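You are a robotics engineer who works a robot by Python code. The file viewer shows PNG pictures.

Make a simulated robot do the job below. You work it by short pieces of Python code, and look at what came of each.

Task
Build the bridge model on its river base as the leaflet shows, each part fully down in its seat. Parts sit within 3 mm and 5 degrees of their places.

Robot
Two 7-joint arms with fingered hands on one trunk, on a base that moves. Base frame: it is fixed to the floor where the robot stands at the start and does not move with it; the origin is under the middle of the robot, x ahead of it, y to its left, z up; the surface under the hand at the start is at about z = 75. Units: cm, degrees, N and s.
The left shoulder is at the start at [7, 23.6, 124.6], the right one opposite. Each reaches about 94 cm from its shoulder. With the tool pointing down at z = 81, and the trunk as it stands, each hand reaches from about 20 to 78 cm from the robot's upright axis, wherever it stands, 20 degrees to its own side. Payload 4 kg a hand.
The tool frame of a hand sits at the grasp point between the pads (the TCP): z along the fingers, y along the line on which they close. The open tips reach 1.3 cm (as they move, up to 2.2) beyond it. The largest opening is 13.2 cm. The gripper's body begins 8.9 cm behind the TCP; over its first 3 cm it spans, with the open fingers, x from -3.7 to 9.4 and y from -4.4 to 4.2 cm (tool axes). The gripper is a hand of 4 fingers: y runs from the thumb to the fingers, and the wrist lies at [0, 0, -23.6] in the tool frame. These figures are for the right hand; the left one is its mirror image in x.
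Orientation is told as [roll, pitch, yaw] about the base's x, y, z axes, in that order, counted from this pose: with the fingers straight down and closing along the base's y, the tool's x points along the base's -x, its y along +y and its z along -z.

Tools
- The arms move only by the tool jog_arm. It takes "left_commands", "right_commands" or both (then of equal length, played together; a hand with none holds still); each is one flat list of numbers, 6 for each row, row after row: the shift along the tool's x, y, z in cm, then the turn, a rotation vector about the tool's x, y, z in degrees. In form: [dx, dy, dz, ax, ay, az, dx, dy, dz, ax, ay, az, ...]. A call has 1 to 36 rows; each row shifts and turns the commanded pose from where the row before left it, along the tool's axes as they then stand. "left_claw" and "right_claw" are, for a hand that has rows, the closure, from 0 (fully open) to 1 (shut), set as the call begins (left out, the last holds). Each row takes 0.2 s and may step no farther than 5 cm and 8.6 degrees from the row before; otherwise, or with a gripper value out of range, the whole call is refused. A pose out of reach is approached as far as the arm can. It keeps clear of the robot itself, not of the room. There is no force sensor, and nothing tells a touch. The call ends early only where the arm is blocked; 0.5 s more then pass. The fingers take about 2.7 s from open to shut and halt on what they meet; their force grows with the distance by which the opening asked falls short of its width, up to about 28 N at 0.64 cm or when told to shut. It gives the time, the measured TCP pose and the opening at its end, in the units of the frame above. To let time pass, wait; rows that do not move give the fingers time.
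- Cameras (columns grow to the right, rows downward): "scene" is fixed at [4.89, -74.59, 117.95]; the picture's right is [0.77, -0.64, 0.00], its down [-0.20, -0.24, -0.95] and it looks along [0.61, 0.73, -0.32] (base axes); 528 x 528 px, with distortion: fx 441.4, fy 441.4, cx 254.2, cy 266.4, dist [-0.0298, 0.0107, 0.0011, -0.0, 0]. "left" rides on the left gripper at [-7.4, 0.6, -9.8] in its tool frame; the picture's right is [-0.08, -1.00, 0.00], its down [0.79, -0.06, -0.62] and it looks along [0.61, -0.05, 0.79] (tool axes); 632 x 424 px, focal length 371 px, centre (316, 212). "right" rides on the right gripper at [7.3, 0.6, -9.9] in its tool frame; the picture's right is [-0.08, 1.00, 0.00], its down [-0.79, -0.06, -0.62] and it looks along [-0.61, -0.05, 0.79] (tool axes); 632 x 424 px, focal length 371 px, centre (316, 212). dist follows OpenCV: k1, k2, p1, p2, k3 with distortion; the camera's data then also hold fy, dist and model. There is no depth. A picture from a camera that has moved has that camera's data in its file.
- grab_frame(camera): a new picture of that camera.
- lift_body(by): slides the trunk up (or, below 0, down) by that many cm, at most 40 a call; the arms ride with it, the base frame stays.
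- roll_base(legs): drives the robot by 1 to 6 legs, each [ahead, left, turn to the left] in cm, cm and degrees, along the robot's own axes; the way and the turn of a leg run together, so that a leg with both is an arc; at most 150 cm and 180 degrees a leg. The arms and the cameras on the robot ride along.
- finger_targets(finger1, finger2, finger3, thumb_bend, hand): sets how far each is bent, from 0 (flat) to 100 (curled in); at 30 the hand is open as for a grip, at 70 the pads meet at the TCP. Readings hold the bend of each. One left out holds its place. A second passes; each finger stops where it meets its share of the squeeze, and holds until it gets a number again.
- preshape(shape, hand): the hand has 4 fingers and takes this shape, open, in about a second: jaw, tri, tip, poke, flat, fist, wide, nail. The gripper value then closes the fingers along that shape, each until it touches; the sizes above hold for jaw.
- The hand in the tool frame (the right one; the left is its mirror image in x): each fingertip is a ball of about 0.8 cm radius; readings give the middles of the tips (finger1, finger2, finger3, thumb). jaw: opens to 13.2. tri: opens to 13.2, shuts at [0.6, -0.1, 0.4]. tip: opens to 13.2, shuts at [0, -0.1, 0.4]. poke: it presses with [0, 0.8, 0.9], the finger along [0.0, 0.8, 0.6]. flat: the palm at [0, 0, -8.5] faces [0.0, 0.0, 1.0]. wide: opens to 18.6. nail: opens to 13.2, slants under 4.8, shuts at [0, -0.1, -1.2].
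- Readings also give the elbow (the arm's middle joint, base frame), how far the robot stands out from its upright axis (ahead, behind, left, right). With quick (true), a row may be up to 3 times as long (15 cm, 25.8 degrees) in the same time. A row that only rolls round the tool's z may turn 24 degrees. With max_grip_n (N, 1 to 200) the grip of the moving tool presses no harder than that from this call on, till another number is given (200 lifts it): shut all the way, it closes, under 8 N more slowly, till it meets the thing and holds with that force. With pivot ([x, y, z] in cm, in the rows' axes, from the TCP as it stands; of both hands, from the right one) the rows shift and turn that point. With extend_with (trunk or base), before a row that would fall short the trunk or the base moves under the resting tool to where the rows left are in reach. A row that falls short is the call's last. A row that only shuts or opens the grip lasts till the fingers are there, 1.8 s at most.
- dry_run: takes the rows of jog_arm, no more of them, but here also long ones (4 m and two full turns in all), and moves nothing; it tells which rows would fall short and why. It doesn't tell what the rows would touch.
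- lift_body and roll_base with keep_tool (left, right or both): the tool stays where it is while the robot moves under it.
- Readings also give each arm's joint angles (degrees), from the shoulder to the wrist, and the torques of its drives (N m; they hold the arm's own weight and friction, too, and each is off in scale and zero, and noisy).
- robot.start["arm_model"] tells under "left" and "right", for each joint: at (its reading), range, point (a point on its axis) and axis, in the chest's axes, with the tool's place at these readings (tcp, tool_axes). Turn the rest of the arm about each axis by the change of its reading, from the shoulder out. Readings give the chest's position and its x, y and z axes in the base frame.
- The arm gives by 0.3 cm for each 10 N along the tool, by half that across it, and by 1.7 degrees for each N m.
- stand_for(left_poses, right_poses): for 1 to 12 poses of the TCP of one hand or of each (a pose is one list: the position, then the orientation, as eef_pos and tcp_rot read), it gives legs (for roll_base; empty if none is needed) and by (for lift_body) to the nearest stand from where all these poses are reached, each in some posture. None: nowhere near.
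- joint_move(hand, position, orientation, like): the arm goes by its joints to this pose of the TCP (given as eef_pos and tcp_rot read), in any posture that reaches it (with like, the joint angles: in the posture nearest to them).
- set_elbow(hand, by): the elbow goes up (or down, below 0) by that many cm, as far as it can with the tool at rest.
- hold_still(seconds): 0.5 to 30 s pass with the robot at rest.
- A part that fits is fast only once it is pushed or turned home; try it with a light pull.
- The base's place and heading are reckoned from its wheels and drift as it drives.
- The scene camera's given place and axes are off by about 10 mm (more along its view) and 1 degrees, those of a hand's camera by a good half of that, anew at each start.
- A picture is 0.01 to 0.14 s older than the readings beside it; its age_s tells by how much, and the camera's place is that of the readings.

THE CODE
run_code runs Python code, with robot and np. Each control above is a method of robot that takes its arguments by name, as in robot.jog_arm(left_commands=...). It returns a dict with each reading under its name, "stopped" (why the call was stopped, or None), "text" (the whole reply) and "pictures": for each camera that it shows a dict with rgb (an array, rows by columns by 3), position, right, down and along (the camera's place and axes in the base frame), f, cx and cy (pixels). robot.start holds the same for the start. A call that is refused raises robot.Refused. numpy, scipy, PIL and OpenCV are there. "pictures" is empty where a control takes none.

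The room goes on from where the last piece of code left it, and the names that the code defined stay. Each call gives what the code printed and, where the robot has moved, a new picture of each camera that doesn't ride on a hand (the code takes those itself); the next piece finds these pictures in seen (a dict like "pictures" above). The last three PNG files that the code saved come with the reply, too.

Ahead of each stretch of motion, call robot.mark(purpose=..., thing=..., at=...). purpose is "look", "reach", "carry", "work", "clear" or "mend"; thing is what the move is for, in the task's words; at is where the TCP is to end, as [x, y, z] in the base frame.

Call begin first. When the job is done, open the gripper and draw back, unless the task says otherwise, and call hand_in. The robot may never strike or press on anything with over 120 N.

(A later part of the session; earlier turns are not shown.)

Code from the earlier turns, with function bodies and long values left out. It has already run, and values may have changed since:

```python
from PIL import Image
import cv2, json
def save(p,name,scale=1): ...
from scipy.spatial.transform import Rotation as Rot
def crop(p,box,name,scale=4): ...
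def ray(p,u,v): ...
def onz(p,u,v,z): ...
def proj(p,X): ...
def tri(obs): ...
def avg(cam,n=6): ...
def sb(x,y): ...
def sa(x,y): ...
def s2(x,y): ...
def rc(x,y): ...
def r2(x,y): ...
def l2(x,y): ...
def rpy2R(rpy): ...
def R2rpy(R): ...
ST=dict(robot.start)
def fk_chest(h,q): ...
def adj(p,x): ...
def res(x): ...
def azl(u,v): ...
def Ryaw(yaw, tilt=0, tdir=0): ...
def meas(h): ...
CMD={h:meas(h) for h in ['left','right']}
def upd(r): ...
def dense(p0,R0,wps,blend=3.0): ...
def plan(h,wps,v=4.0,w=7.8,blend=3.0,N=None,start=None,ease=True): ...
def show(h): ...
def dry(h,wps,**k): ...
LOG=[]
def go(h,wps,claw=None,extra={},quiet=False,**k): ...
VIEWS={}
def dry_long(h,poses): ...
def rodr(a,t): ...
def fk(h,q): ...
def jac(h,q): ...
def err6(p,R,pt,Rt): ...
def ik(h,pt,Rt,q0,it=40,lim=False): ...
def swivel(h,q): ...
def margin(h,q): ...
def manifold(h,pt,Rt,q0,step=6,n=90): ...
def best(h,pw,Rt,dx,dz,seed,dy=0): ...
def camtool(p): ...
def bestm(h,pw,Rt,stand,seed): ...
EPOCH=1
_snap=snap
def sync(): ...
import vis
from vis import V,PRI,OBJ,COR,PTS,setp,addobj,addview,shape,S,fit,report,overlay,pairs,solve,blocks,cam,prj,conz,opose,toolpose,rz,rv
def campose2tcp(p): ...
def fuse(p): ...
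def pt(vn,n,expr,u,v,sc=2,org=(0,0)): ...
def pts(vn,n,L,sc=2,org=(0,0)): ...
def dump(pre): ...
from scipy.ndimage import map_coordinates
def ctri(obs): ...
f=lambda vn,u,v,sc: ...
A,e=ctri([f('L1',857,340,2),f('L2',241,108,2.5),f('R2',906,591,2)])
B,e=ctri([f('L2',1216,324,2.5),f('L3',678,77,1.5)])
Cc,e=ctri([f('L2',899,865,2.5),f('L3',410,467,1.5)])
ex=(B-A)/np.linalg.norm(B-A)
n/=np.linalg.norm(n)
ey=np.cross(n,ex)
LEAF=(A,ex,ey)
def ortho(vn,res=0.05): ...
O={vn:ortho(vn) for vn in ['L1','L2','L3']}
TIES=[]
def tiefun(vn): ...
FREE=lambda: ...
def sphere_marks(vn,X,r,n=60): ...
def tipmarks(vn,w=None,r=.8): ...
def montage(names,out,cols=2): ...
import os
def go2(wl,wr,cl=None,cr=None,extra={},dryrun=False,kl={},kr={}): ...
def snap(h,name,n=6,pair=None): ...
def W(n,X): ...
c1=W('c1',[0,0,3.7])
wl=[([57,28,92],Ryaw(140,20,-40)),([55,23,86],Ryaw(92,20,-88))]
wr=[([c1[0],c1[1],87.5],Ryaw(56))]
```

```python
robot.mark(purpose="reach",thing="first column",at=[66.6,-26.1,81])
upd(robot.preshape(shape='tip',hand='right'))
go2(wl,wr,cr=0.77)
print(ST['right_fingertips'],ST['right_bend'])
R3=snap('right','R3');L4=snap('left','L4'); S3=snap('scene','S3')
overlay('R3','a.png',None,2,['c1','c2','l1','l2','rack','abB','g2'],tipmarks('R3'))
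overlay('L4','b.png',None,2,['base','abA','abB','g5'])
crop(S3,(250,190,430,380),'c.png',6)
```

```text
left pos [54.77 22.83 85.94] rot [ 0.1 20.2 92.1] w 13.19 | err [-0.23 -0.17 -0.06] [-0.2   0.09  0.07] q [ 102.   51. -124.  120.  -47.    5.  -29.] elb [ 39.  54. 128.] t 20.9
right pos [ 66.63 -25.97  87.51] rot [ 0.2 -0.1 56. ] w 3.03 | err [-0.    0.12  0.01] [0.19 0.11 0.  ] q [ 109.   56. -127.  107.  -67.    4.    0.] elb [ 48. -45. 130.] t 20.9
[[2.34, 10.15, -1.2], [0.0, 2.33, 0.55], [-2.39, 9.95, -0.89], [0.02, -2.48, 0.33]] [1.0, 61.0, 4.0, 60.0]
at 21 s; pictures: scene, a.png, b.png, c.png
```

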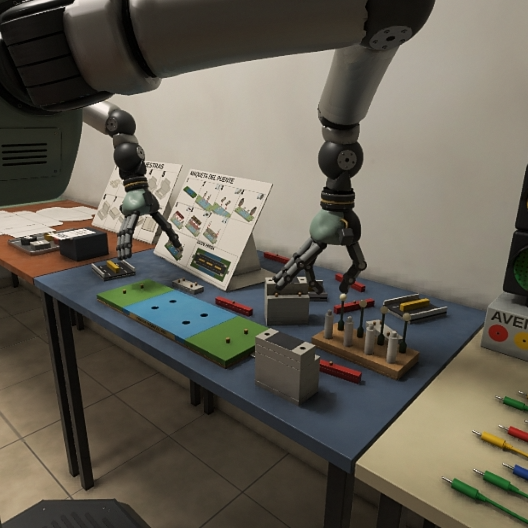

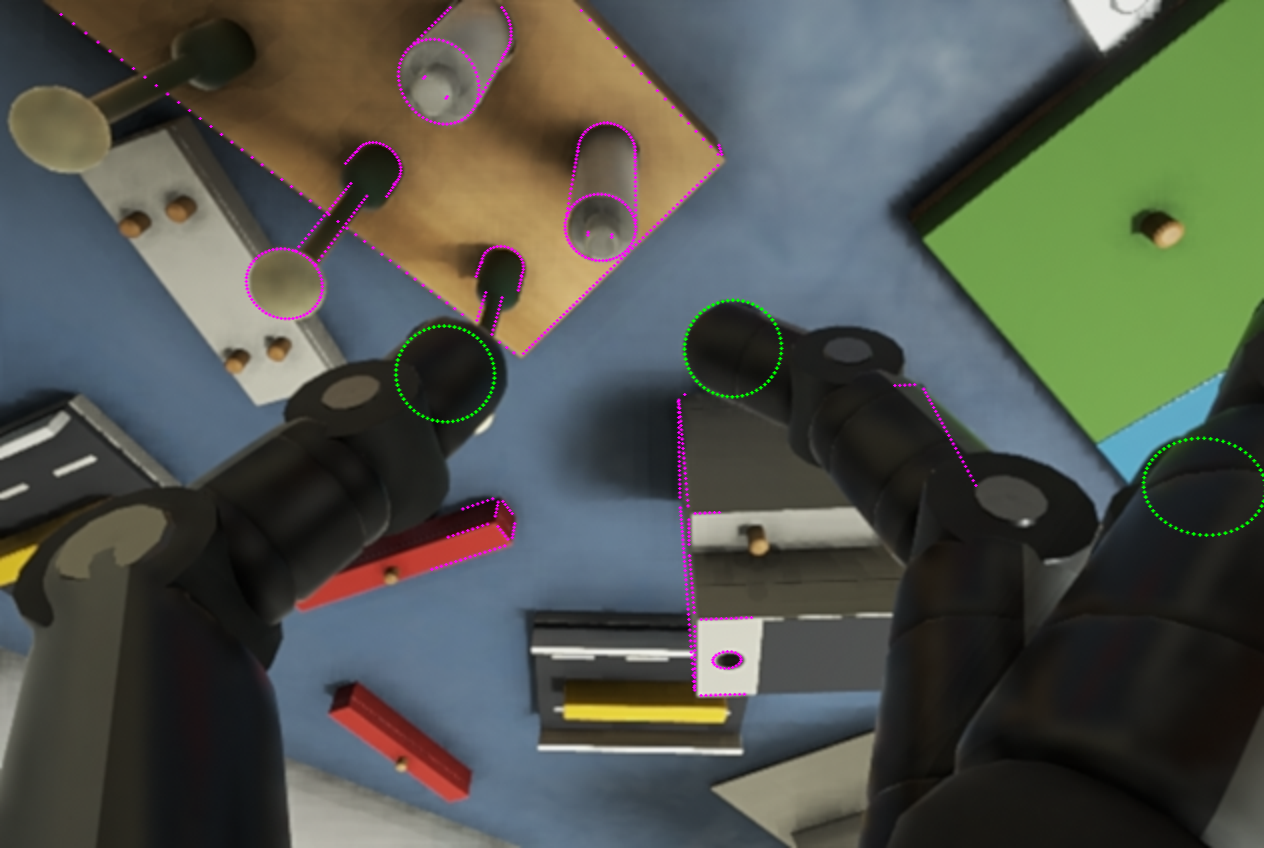

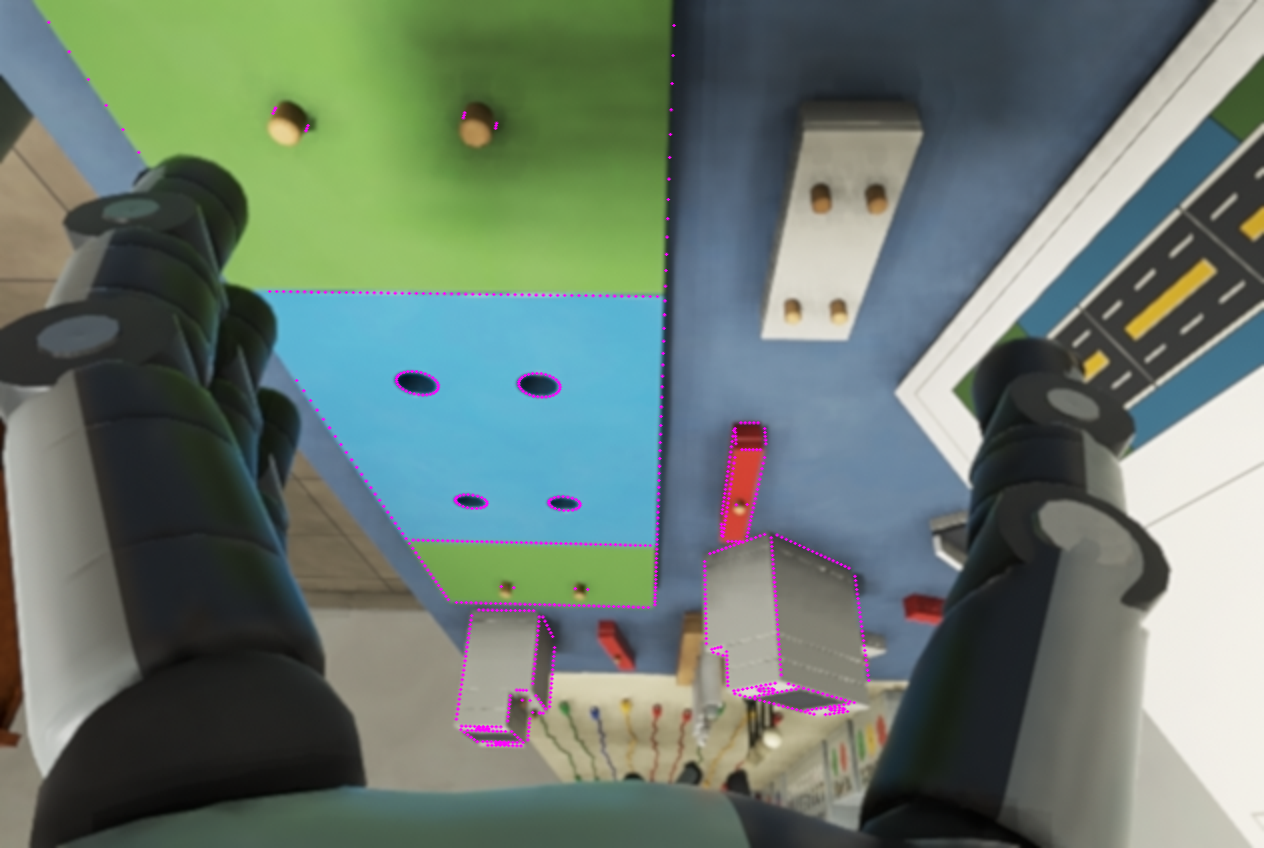

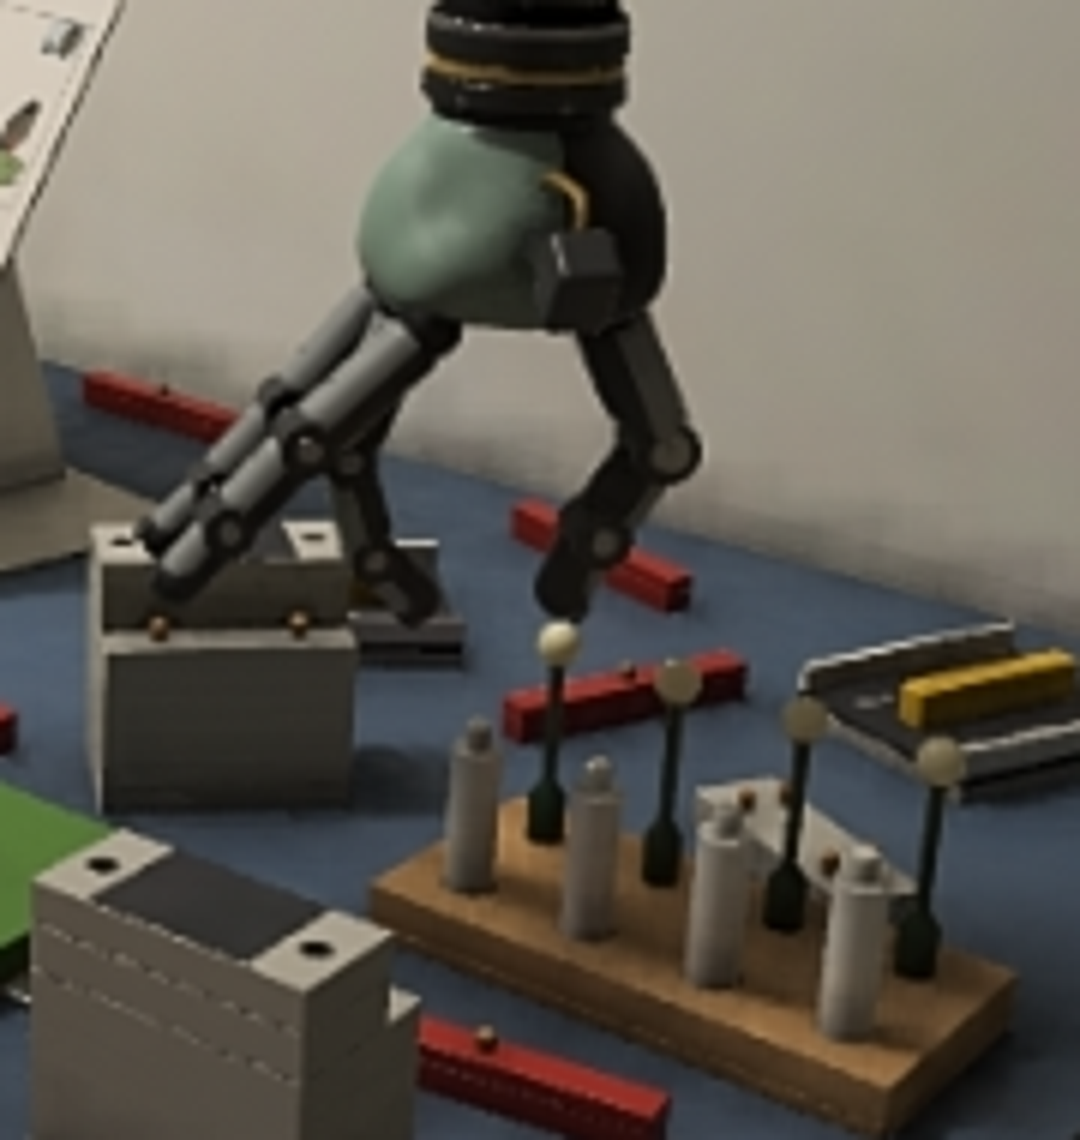

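```python
def tool_ray(vn,u,v,sc=2):
    t,R=toolpose(vn); o,d=vis.cray(vn,(u+.5)/sc-.5,(v+.5)/sc-.5); return R.T@(o-t),R.T@d
def atx(vn,u,v,x):
    o,d=tool_ray(vn,u,v); return o+d*(x-o[0])/d[0]
for x in (1.0,1.15,1.3):
    print(x,'thumb DIP',atx('R3',350,391,x),'PIP',atx('R3',112,540,x+.1),'f DIP',atx('R3',848,349,x-.15),'PIP',atx('R3',1011,497,x-.05))
    print('   open',atx('R1',97,413,x),atx('R1',50,565,x+.1),atx('R1',1155,193,x+2.15),atx('R1',1235,335,x+2.25))
t,R=toolpose('R3')
for n,a,b in [('tDIP',(350,391),(607,541)),('tPIP',(112,540),(676,453)),('fDIP',(848,349),(373,558)),('fPIP',(1011,497),(350,462))]:
    X,e=ctri([f('R3',*a,2),('S3',250+(b[0]+.5)/6-.5,190+(b[1]+.5)/6-.5)]); print(n,R.T@(X-t),e)
for n,b in [('f1DIP',(229,532)),('f1PIP',(309,451))]:
    o,d=vis.cray('S3',250+(b[0]+.5)/6-.5,190+(b[1]+.5)/6-.5);o=R.T@(o-t);d=R.T@d; print(n,o+d*(3.25-o[0])/d[0])
```

```text
1.0 thumb DIP [ 1.   -3.25 -1.47] PIP [ 1.1  -5.06 -4.28] f DIP [ 0.85  3.81 -1.01] PIP [ 0.95  4.78 -4.24]
   open [ 1.   -6.88 -1.6 ] [ 1.1  -5.57 -4.61] [ 3.15  6.86 -1.74] [ 3.25  5.76 -4.86]
1.15 thumb DIP [ 1.15 -3.13 -1.69] PIP [ 1.25 -4.89 -4.43] f DIP [ 1.    3.74 -1.24] PIP [ 1.1   4.69 -4.39]
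   open [ 1.15 -6.67 -1.82] [ 1.25 -5.39 -4.75] [ 3.3   6.62 -2.09] [ 3.4   5.57 -5.09]
1.3 thumb DIP [ 1.3  -3.01 -1.92] PIP [ 1.4  -4.73 -4.58] f DIP [ 1.15  3.67 -1.47] PIP [ 1.25  4.59 -4.54]
   open [ 1.3  -6.46 -2.04] [ 1.4  -5.21 -4.9 ] [ 3.45  6.38 -2.44] [ 3.55  5.37 -5.31]
tDIP [ 0.94 -3.38 -1.38] [array([-2.8,  0.3]), array([-0.4,  0.1])]
tPIP [ 0.9  -5.35 -4.14] [array([-4.4,  2.4]), array([-0.4,  0.4])]
fDIP [ 0.8   3.85 -0.97] [array([1.1, 0.7]), array([0.2, 0.1])]
fPIP [ 0.9   4.81 -4.18] [array([-0.5, -0.5]), array([-0. , -0.1])]
f1DIP [ 3.25  8.89 -2.89]
f1PIP [ 3.25  6.61 -5.35]
at 21 s; pictures: none, as the robot has not moved
```

```python
def fingerchain(tip,thumb):
    tip=np.array(tip,float); f=(7.45-abs(tip[1]))/5.05; x=tip[0]
    if thumb: return [np.array([x,-3.1,-8.8]),np.array([x,-(5.5-.35*f),-4.65+.45*f]),tip+[0,-(-.7+1.55*min(f,1.15)),-2+.25*f],tip]
    return [np.array([x,3.0,-9.2]),np.array([x,5.8-1.0*f,-4.85+.65*f]),tip+[0,max(-.5+2.0*min(f,1.1),-1.25),min(-2.2+.65*f,-1.45) if f>0 else -2.2-.9*f],tip]
vis.fingerchain=fingerchain
def tips_for(shape,w,h='right'):
    m=1 if h=='right' else -1; y=w/2+.82; z=.5+.9*np.sin(np.pi*w/13.2)**2*(w>3)
    T=[[2.3*m,y,z],[0,y,z],[-2.3*m,y,z],[0,-y-.15,z-.15]]
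    if shape in('tip','nail'): T[0]=[2.34*m,10.15,-1.2]
    if shape in('tip','nail','tri'): T[2]=[-2.36*m,9.9,-.9]
    return np.array(T)
def handspheres(tips,h='right'):
    C=[];Rr=[];m=1 if h=='right' else -1
    for i,tip in enumerate(tips):
        th=i==3; ch=fingerchain(tip,th); r=.95 if th else .82
        for j in range(3):
            for s in np.linspace(0,1,7): C.append(ch[j]+(ch[j+1]-ch[j])*s);Rr.append(r+(.12 if j==0 else 0))
        for j,kr in((1,1.13 if th else 1.0),(2,.97 if th else .86)):
            for sx in(-1,1):
                for a in np.linspace(0,2*np.pi,12,endpoint=False): C.append(ch[j]+[sx*(r-.05),(kr-.1)*np.cos(a),(kr-.1)*np.sin(a)]);Rr.append(.1)
    C+=[[0,0,-12.5],[0,0,-18],[0,0,-23],[7.8*m,.6,-11],[5*m,.6,-11]];Rr+=[4.6,3.8,4.5,2.2,1.2]
    return np.array(C,float),np.array(Rr)
def sdf(kind,X):
    D=np.full(len(X),99.)
    for p in vis.prims(kind):
        if p[0]=='box':
            q=np.maximum(p[1]-X,X-p[2]); d=np.linalg.norm(np.maximum(q,0),axis=1)+np.minimum(q.max(1),0)
        elif p[0]=='cyl':
            q=np.c_[np.hypot(X[:,0]-p[1],X[:,1]-p[2])-p[3],np.maximum(p[4]-X[:,2],X[:,2]-p[5])]; d=np.linalg.norm(np.maximum(q,0),axis=1)+np.minimum(q.max(1),0)
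        elif p[0]=='sph': d=np.linalg.norm(X-p[1],axis=1)-p[2]
        else: continue
        D=np.minimum(D,d)
    return D
PRESENT=[n for n in OBJ]
def clear(p,R,tips,h='right',skip=(),extra=None,top=3,objs=None):
    C,Rr=handspheres(tips,h); X=C@R.T+p; out={'table':(X[:,2]-Rr).min()-75}
    for n in (objs or PRESENT):
        if n in skip: continue
        t,Ro=opose(n)
        if np.linalg.norm(t[:2]-np.array(p)[:2])>40: continue
        out[n]=(sdf(OBJ[n]['kind'],(X-t)@Ro)-Rr).min()
    return [(k,round(float(v),2)) for k,v in sorted(out.items(),key=lambda kv:kv[1])[:top]]
def cpath(p,R,tips,dz=8,**k):
    best={}
    for z in np.linspace(0,dz,int(dz*2)+1):
        for n,d in clear(np.array(p)+[0,0,z],R,tips,top=6,**k): best[n]=min(best.get(n,99),d)
    return sorted(best.items(),key=lambda kv:kv[1])[:3]
for n in ['c1','c2','l1','l2','l3','rack','abB','g2','g3','dM','capR','base']: OBJ[n]['views'].append('R3')
for n in ['base','abA','abB','g5','capL']: OBJ[n]['views'].append('L4')
fit(pairs(),FREE(),rs=(2,1.5)); dump(('he','zt','o_c','o_base','v_R3','v_L4'))
c1=W('c1',[0,0,4])
for z in (80.8,81.3):
  for yaw in (25,32,38,44,56,66,72,78):
    print(z,yaw,cpath([c1[0],c1[1],z],Ryaw(yaw),tips_for('tip',2.4),skip=['c1']))
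```

```text
he_left [-0.21 -0.06 -1.39 -0.17  0.01 -0.16  0.  ] +-[0.04 0.04 0.06 0.06 0.06 0.09 0.  ]
he_right [-0.49  0.63 -0.16  0.07  0.23  0.22  0.  ] +-[0.07 0.07 0.06 0.06 0.06 0.1  0.  ]
he_scene [ 0.53 -1.06 -0.56 -0.43 -0.22 -0.1   0.  ] +-[0.18 0.16 0.1  0.04 0.05 0.1  0.  ]
zt [75.] +-[0.03]
o_base [50.54  2.97  0.   97.31  0.    0.  ] +-[0.04 0.04 0.   0.09 0.01 0.01]
o_capL [61.62 17.22  0.    7.53  0.    0.  ] +-[0.04 0.04 0.   0.14 0.01 0.01]
o_capR [ 78.9  -30.69   0.   -21.8    0.     0.  ] +-[0.09 0.08 0.   0.16 0.01 0.01]
o_c1 [ 66.54 -26.17   1.6    0.    -0.71   0.78] +-[0.07 0.07 0.   0.   0.19 0.23]
o_c2 [ 67.08 -30.53   1.6    0.    -0.51   0.75] +-[0.08 0.07 0.   0.   0.17 0.32]
o_c3 [ 67.67 -34.9    1.6    0.    -0.82   0.35] +-[0.09 0.08 0.   0.   0.41 0.48]
o_c4 [ 68.25 -39.27   1.6    0.    -0.68   0.33] +-[0.1  0.09 0.   0.   0.47 0.51]
v_R3 [ 0.02 -0.02 -0.02  0.01  0.03 -0.03] +-[0.03 0.03 0.03 0.05 0.05 0.05]
v_L4 [0.02 0.01 0.02 0.03 0.01 0.02] +-[0.03 0.03 0.03 0.06 0.06 0.06]
80.8 25 [('c2', -0.1), ('l2', 1.35), ('abB', 1.8)]
80.8 32 [('c2', 0.11), ('l2', 0.68), ('l1', 2.5)]
80.8 38 [('l2', 0.17), ('c2', 0.47), ('l1', 2.26)]
80.8 44 [('l2', -0.11), ('c2', 0.84), ('l1', 1.99)]
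80.8 56 [('l2', -0.08), ('l1', 1.33), ('c2', 1.52)]
80.8 66 [('l2', -0.02), ('l1', 0.69), ('c2', 1.97)]
80.8 72 [('l1', 0.29), ('l2', 0.4), ('c2', 2.22)]
80.8 78 [('l1', -0.12), ('l2', 0.95), ('c2', 2.47)]
81.3 25 [('c2', 0.17), ('l2', 1.47), ('abB', 1.92)]
81.3 32 [('c2', 0.31), ('l2', 0.84), ('l1', 2.5)]
81.3 38 [('l2', 0.4), ('c2', 0.56), ('l1', 2.26)]
81.3 44 [('l2', 0.19), ('c2', 0.89), ('l1', 1.99)]
81.3 56 [('l2', 0.29), ('l1', 1.33), ('c2', 1.53)]
81.3 66 [('l2', 0.25), ('l1', 0.69), ('c2', 2.01)]
81.3 72 [('l1', 0.29), ('l2', 0.59), ('c2', 2.24)]
81.3 78 [('l1', -0.1), ('l2', 1.09), ('c2', 2.47)]
at 21 s; pictures: none, as the robot has not moved
```

```python
PINCH=np.array([0,-.03,.45])
for zc in (80.6,80.85):
  for lean in (-20,0,10,18,25):
    row=[]
    for yaw in (30,36,42,48,54,60):
        R=Ryaw(yaw,lean,yaw); p=np.array([c1[0],c1[1],zc])-R@PINCH
        c=cpath(p,R,tips_for('tip',2.4),skip=['c1'])[0]; row.append('%d:%s %.2f'%(yaw,*c))
    print(zc,lean,' | '.join(row))
```

```text
80.6 -20 30:l2 -0.35 | 36:l2 -0.34 | 42:l2 -0.16 | 48:l2 0.14 | 54:l2 0.26 | 60:l1 0.01
80.6 0 30:c2 0.09 | 36:c2 0.37 | 42:l2 0.08 | 48:l2 0.12 | 54:l2 0.11 | 60:l2 0.08
80.6 10 30:c2 -0.06 | 36:c2 0.18 | 42:c2 0.53 | 48:l2 0.21 | 54:l2 0.20 | 60:l2 0.03
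80.6 18 30:c2 -0.14 | 36:c2 -0.05 | 42:c2 0.34 | 48:l2 0.50 | 54:l2 0.18 | 60:l2 0.06
80.6 25 30:c2 -0.23 | 36:c2 -0.19 | 42:c2 0.22 | 48:c2 0.52 | 54:l2 0.36 | 60:l2 0.08
80.85 -20 30:l2 -0.28 | 36:l2 -0.26 | 42:l2 0.02 | 48:l2 0.30 | 54:l2 0.41 | 60:l1 0.07
80.85 0 30:c2 0.27 | 36:c2 0.47 | 42:l2 0.24 | 48:l2 0.27 | 54:l2 0.30 | 60:l2 0.24
80.85 10 30:c2 0.05 | 36:c2 0.24 | 42:c2 0.56 | 48:l2 0.37 | 54:l2 0.36 | 60:l2 0.22
80.85 18 30:c2 -0.11 | 36:c2 0.09 | 42:c2 0.42 | 48:l2 0.63 | 54:l2 0.35 | 60:l2 0.23
80.85 25 30:c2 -0.22 | 36:c2 0.02 | 42:c2 0.24 | 48:c2 0.64 | 54:l2 0.49 | 60:l2 0.25
at 21 s; pictures: none, as the robot has not moved
```

```python
def rebase(vn):
    h=VIEWS[vn]['cam']; t,R=toolpose(vn); print('rebase',h,t-CMD[h][0],np.degrees(Rot.from_matrix(R@CMD[h][1].T).as_rotvec())); CMD[h]=(t,R)
rebase('R3')
cw=lambda w:1-w/13.2
c1=W('c1',[0,0,4.25]); YC=36
go('right',[([c1[0],c1[1],85.8],Ryaw(YC),0.5),([c1[0],c1[1],81.3],None)],claw=cw(2.45),v=1.5)
R4=snap('right','R4')
for n in ['c1','c2','l1','l2','rack','abB','g2','g3','dM','capR','dR']: OBJ[n]['views'].append('R4')
fit(pairs(['R4']),['v_R4'],rs=(3,2,1.5)); print(V['v_R4']); report(pairs(['R4']))
def intool(n,vn,X):
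    t,R=toolpose(vn); return R.T@(W(n,X)-t)
print(intool('c1','R4',[0,0,4.25]),R4['tips'])
overlay('R4','a.png',None,2,None,tipmarks('R4'))
```

```text
rebase right [-0.01  0.02  0.01] [ 0.23  0.17 -0.09]
right pos [ 66.59 -26.16  81.22] rot [-0.1  0.2 36.4] w 2.39 | err [-0.   -0.04 -0.08] [-0.2  0.1  0.4] q [  98.   55. -123.  103.  -63.   -1.   17.] elb [ 49. -44. 126.] t 22.7
[ 0.02 -0.01  0.01 -0.    0.   -0.03]
R4 abB 12/0.10; capR 91/0.18; g2 106/0.10; dR 24/0.33; dM 48/0.74; rack 91/0.08; c1 92/0.41; l1 135/0.21; c2 86/0.42
[-0.05  0.03  0.48] [[ 2.29 10.15 -1.06]
 [-0.03  2.03  0.45]
 [-2.32 10.3  -1.18]
 [ 0.01 -2.23  0.42]]
at 23 s; pictures: scene, a.png
```

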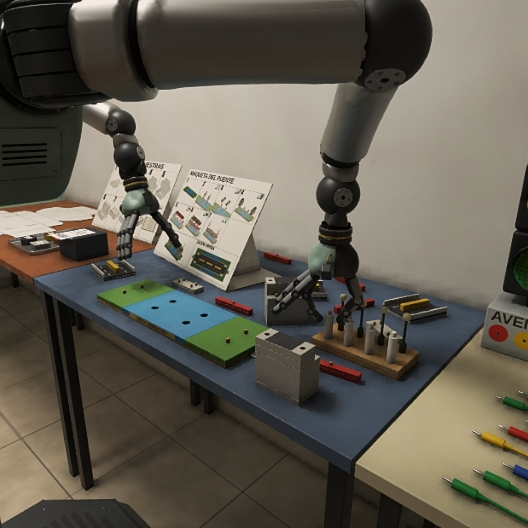

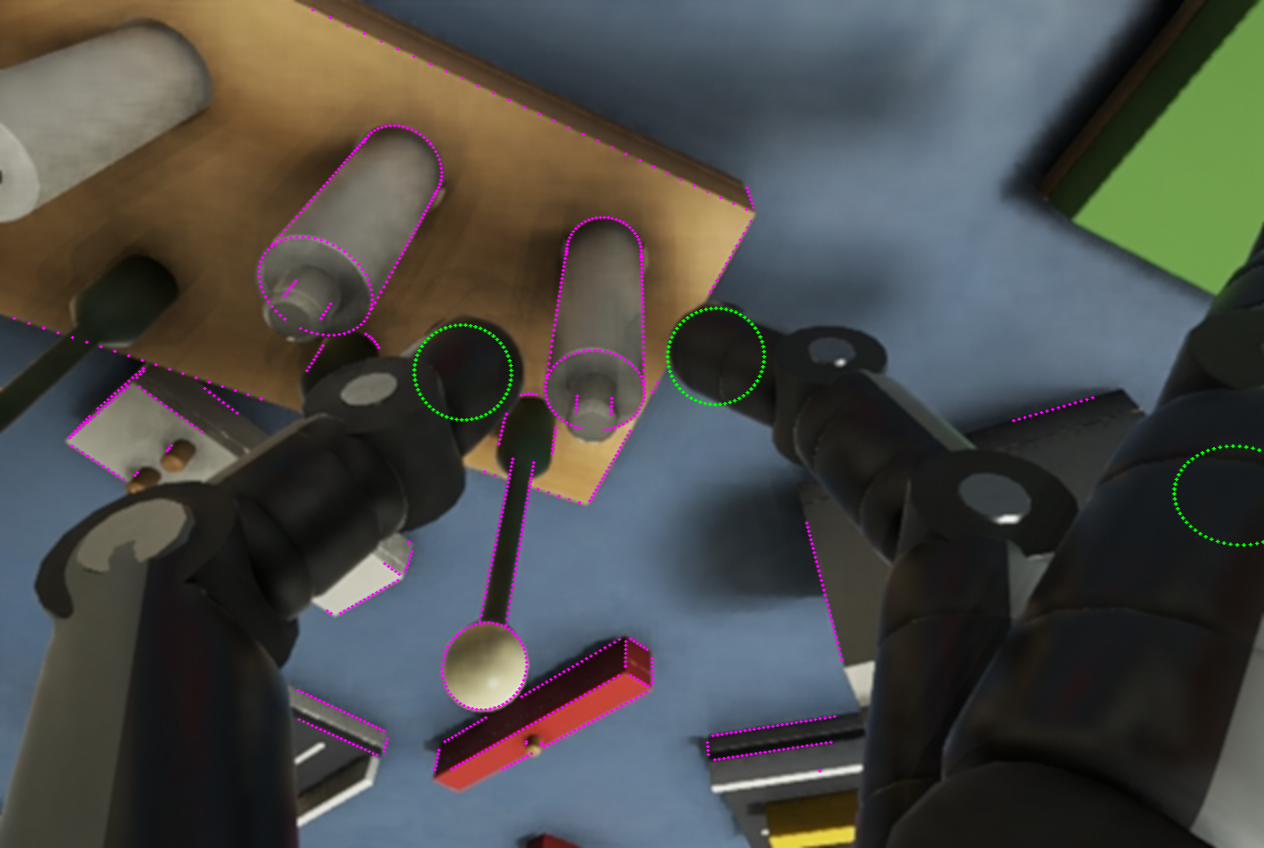

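```python
def grip(h,claw,force=None,rows=1):
    a={h+'_commands':[0.]*6*rows,h+'_claw':claw}
    if force: a['max_grip_n']=force
    r=upd(robot.jog_arm(**a)); LOG.append(r['text']); show(h); print(np.array(ST[h+'_fingertips']).tolist(),ST[h+'_bend']); return r
grip('right',1.0,10)
R5=snap('right','R5',8)
crop(R4,(220,90,400,240),'/tmp/t/1.png',5);crop(R5,(220,90,400,240),'/tmp/t/2.png',5);montage(['/tmp/t/1.png','/tmp/t/2.png'],'a.png')
print(LOG[-1])
```

```text
right pos [ 66.59 -26.14  81.23] rot [ 0.   0.2 36.4] w 1.18 | err [-0.   -0.02 -0.07] [-0.12  0.16  0.4 ] q [  98.   55. -123.  103.  -63.   -2.   17.] elb [ 49. -45. 125.] t 24.2
[[2.29, 8.8, 0.0], [-0.02, 1.31, 0.55], [-2.28, 8.96, -0.37], [-0.02, -1.53, 0.25]] [15.0, 67.0, 14.0, 66.0]
clock: 24.2
left_eef_pos: [54.81, 22.85, 85.94]
left_tcp_rot: [0.1, 20.1, 92.2]
left_width: 13.19
left_shape: jaw
left_bend: [30.0, 30.0, 30.0, 30.0]
left_fingertips: [[-2.28, 7.41, 0.48], [-0.06, 7.35, 0.52], [2.31, 7.32, 0.47], [0.08, -7.56, 0.37]]
left_joint angles: [102.4, 50.6, -124.1, 120.1, -47.2, 4.6, -28.9]
left_joint torques: [22.48, -0.6, 6.63, 0.12, 0.61, 0.04, -0.06]
left_elbow: [38.93, 54.01, 127.93]
right_eef_pos: [66.59, -26.14, 81.23]
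right_tcp_rot: [0.0, 0.2, 36.4]
right_width: 1.18
right_shape: tip
right_bend: [15.0, 67.0, 14.0, 66.0]
right_fingertips: [[2.29, 8.8, 0.0], [-0.02, 1.31, 0.55], [-2.28, 8.96, -0.37], [-0.02, -1.53, 0.25]]
right_joint angles: [97.7, 54.7, -122.9, 102.7, -63.2, -1.5, 17.1]
right_joint torques: [16.04, -1.7, 7.88, 0.03, -0.14, 0.13, 0.01]
right_elbow: [49.23, -44.64, 125.4]
right joints allow a turn about the tool's z of: [160.0, -190.0]
trunk travel left (down, up): [-72.4, 21.6]
robot x, y, heading: [14.03, 1.59, 6.9]
stands out: [54.6, 28.8, 56.7, 58.6]
chest position: [14.55, 1.9, 124.41]
chest axes: [[0.9926, 0.1213, -0.0034], [-0.1213, 0.9926, 0.0003], [0.0034, 0.0001, 1.0]]
at 24 s; pictures: scene, 1.png, 2.png, a.png
```

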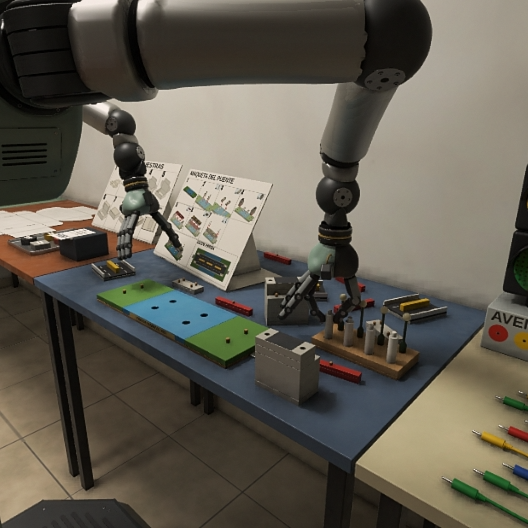

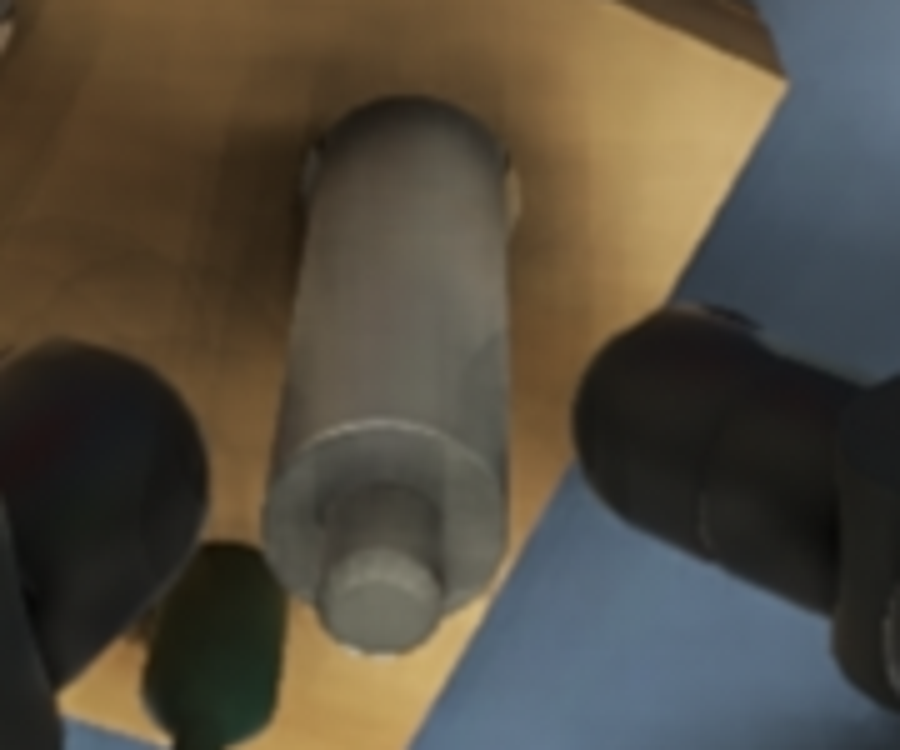

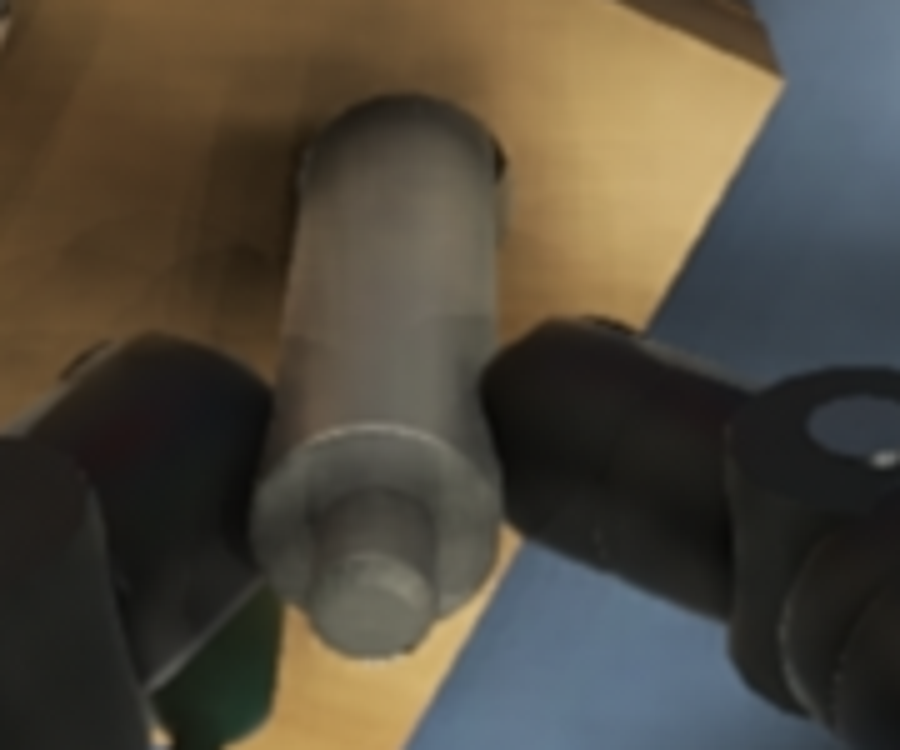

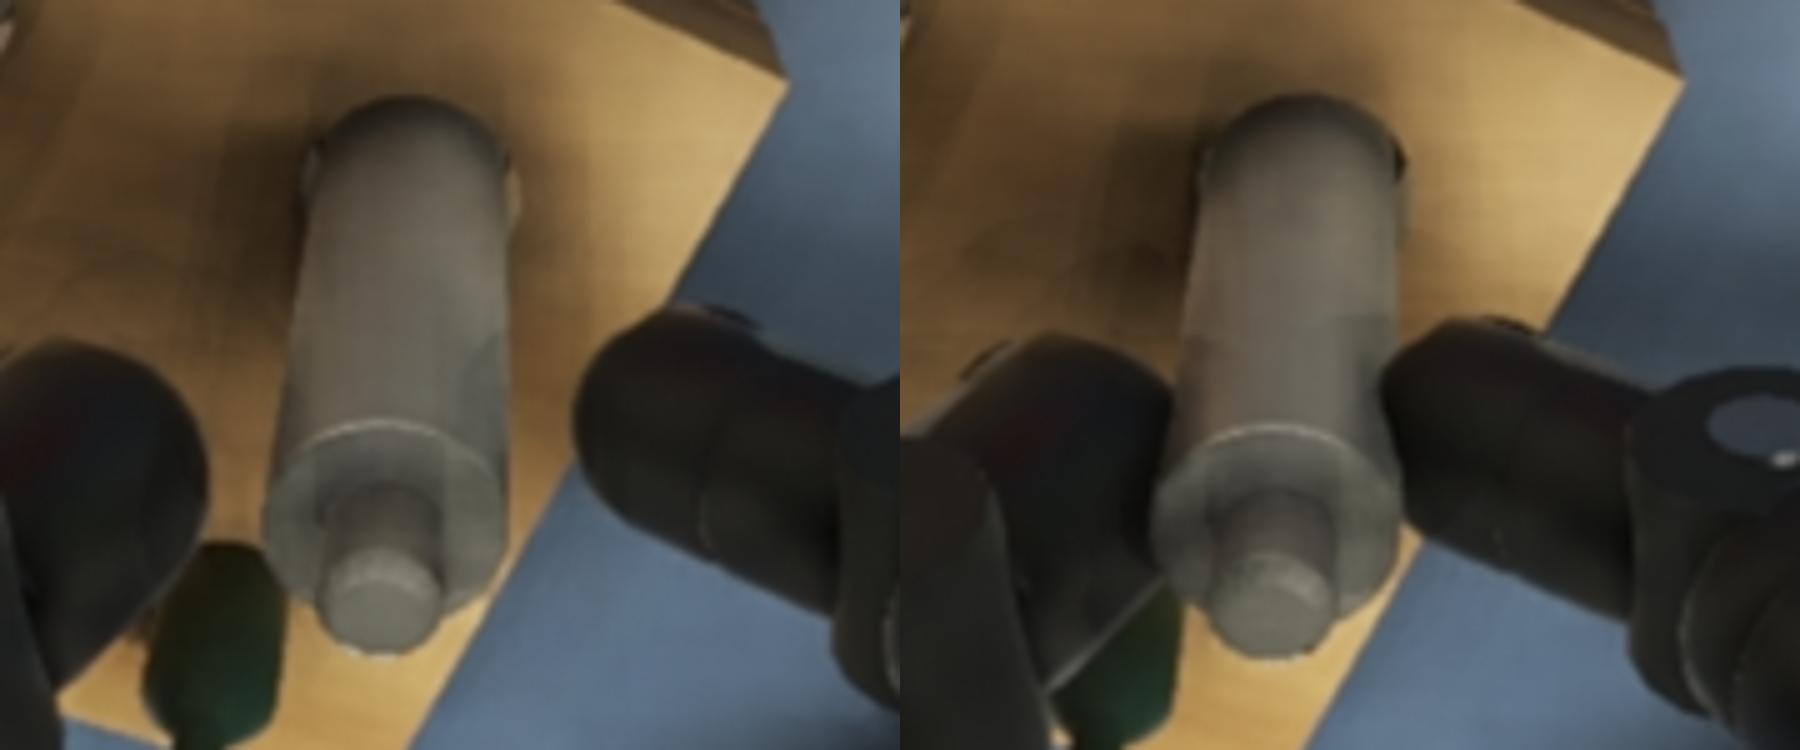

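```python
def montage(names,out,cols=2):
    ims=[Image.open(n) for n in names]; Wd=max(i.width for i in ims);H=max(i.height for i in ims); rows=(len(ims)+cols-1)//cols
    M=Image.new('RGB',(Wd*cols,H*rows))
    for k,i in enumerate(ims): M.paste(i,(k%cols*Wd,k//cols*H))
    M.save(out)
T1,T2,T3,T4=['/tmp/t/%d.bmp'%i for i in (1,2,3,4)]
def hole(i,j): s=S('base'); return W('base',[i*s['hx'],j*s['hy'],s['H']])
hRF=hole(-1,-1); print(hRF)
robot.mark(purpose="carry",thing="first column",at=[float(hRF[0]),float(hRF[1]),82])
p0=CMD['right'][0]
go('right',[([p0[0],p0[1],83.3],None,0)],v=1.0,quiet=True)
go('right',[([p0[0],p0[1],86.5],None,2),([hRF[0],hRF[1],86.5],None,2.5),([hRF[0],hRF[1],83.3],None)],v=3.5)
R6=snap('right','R6',8);L5=snap('left','L5',8,pair='R6')
overlay('R6','a.png',None,2,['base']);overlay('L5','b.png',(180,170,380,330),6,['base'])
```

```text
[53.71 -2.16 76.71]
right pos [53.58 -2.23 83.1 ] rot [-0.1  0.  36.4] w 1.18 | err [-0.13 -0.07 -0.2 ] [-0.08 -0.06  0.4 ] q [  93.   24. -113.  120.  -70.   -9.   65.] elb [ 58. -28. 125.] t 28.6
at 29 s; pictures: scene, a.png, b.png
```

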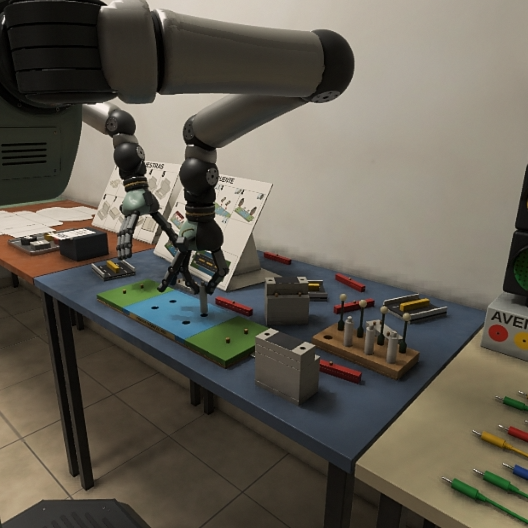

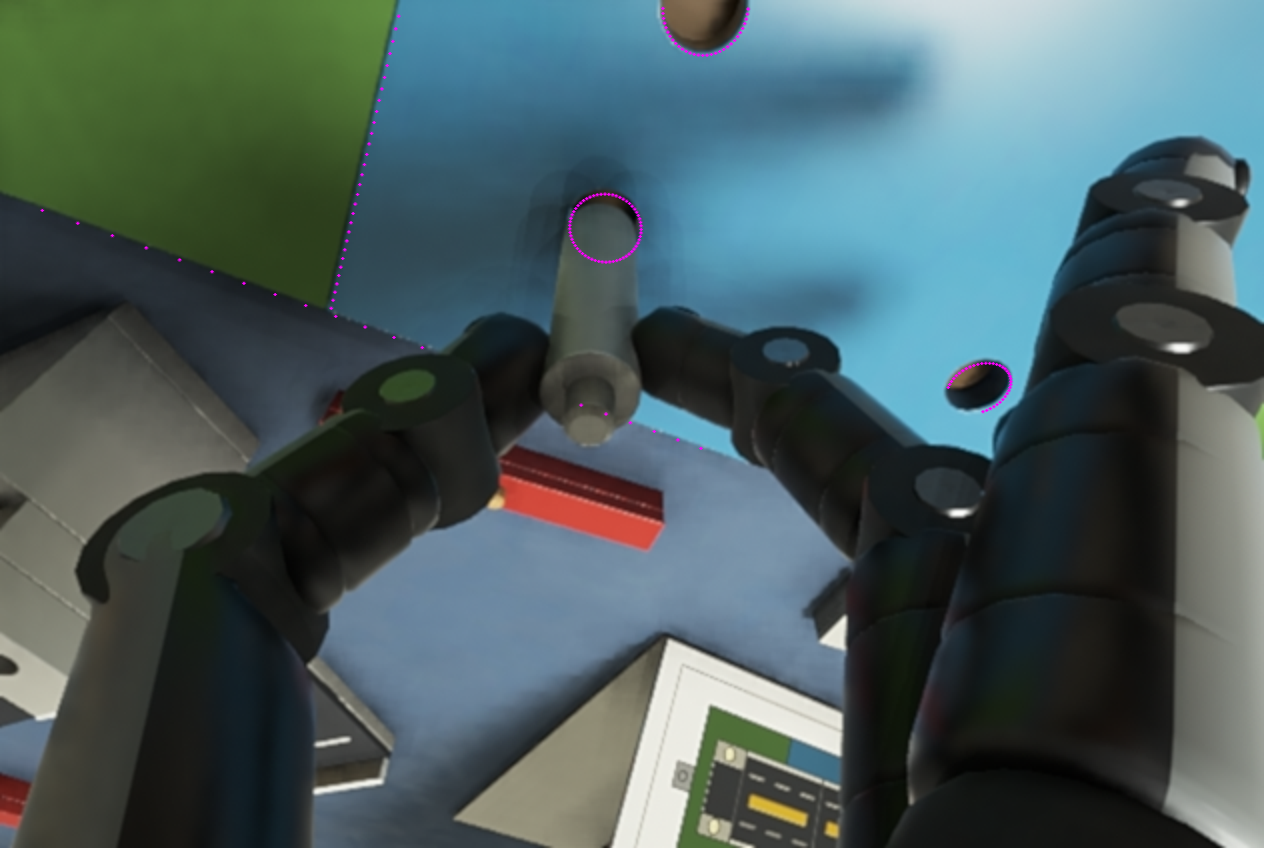

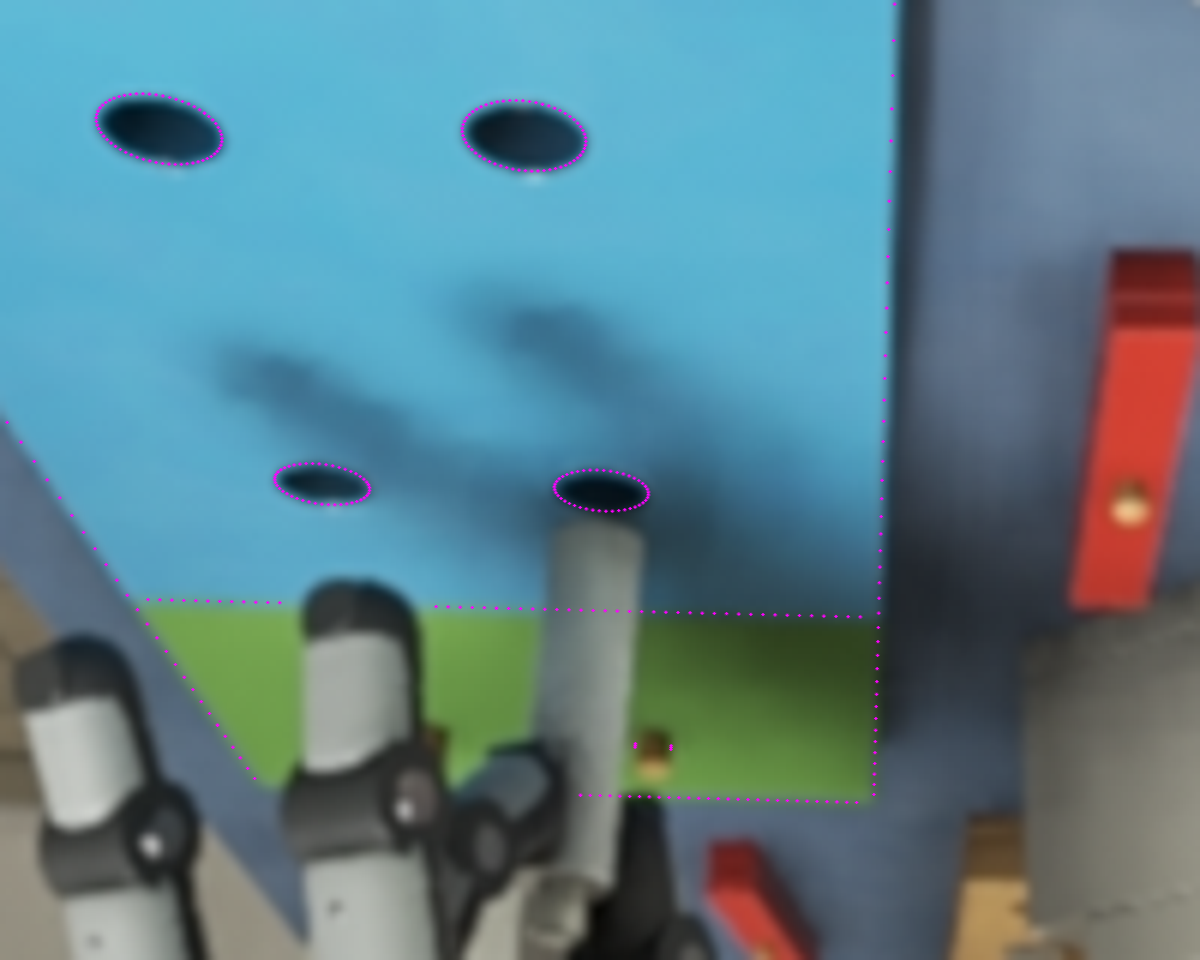

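```python
_pr=vis.prims
XP={}
def prims(kind):
    if kind in XP: return XP[kind](S(kind))
    return _pr(kind)
vis.prims=prims
XP['colh']=lambda s:[('cyl',0,0,s['r'],0,s['L'],'tsb'),('cyl',0,0,s['sr'],s['L'],s['L']+s['sh'],'s')]
shape('colh',sig=np.array([.01,.3,.03,.1]),r=.8,L=6.0,sr=.4,sh=.7)
PRI['s_col'][0][2]=.4;V['s_col'][2]=.4;PRI['s_col'][1][2]=.02
def hold(n,kind,h,pose,views,sig=[1,1,1,1e-3,4,4]):
    addobj(n,kind,pose,views,fix=sig,hand=h)
hold('h_c1','colh','right',[0.05,-.05,-5.65,0,0,0],['R6','L5'])
for n in ['base','g5','abB']: OBJ[n]['views']+=['R6','L5']
fit(pairs(['R6','L5'],['base','g5','abB']),['v_R6','v_L5'],rs=(4,2,1.5))
fit(pairs(['R6','L5']),['v_R6','v_L5','o_h_c1','s_colh'],rs=(3,2,1.5,1.5))
report(pairs(['R6','L5'])); dump(('v_R6','v_L5','o_h_c1','s_colh'))
t,R=opose('h_c1','R6'); print(t,t-hRF,R[:,2])
overlay('R6',T1,(250,70,360,240),6);overlay('L5',T2,(240,225,320,335),9);montage([T1,T2],'a.png')
crop(R6,(270,80,340,140),'b.png',12)
```

```text
R6 base 111/0.44; abB 25/0.21; g5 101/0.29; h_c1 73/0.14
L5 base 285/0.16; abB 157/0.28; g5 72/0.15; h_c1 54/0.11
v_R6 [ 0.01  0.03  0.08  0.08 -0.11 -0.03] +-[0.01 0.01 0.01 0.06 0.06 0.04]
v_L5 [-0.02  0.03  0.01  0.01 -0.03  0.01] +-[0.02 0.02 0.02 0.04 0.04 0.04]
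s_colh {'r': 0.8, 'L': 5.99, 'sr': 0.4, 'sh': 0.7} 
o_h_c1 [ 0.06 -0.11 -5.6   0.   -0.69 -0.04] +-[0.03 0.02 0.06 0.   0.24 0.44]
[53.68 -2.26 77.64] [-0.03 -0.1   0.93] [-0.01  0.01  1.  ]
at 29 s; pictures: a.png, b.png
```

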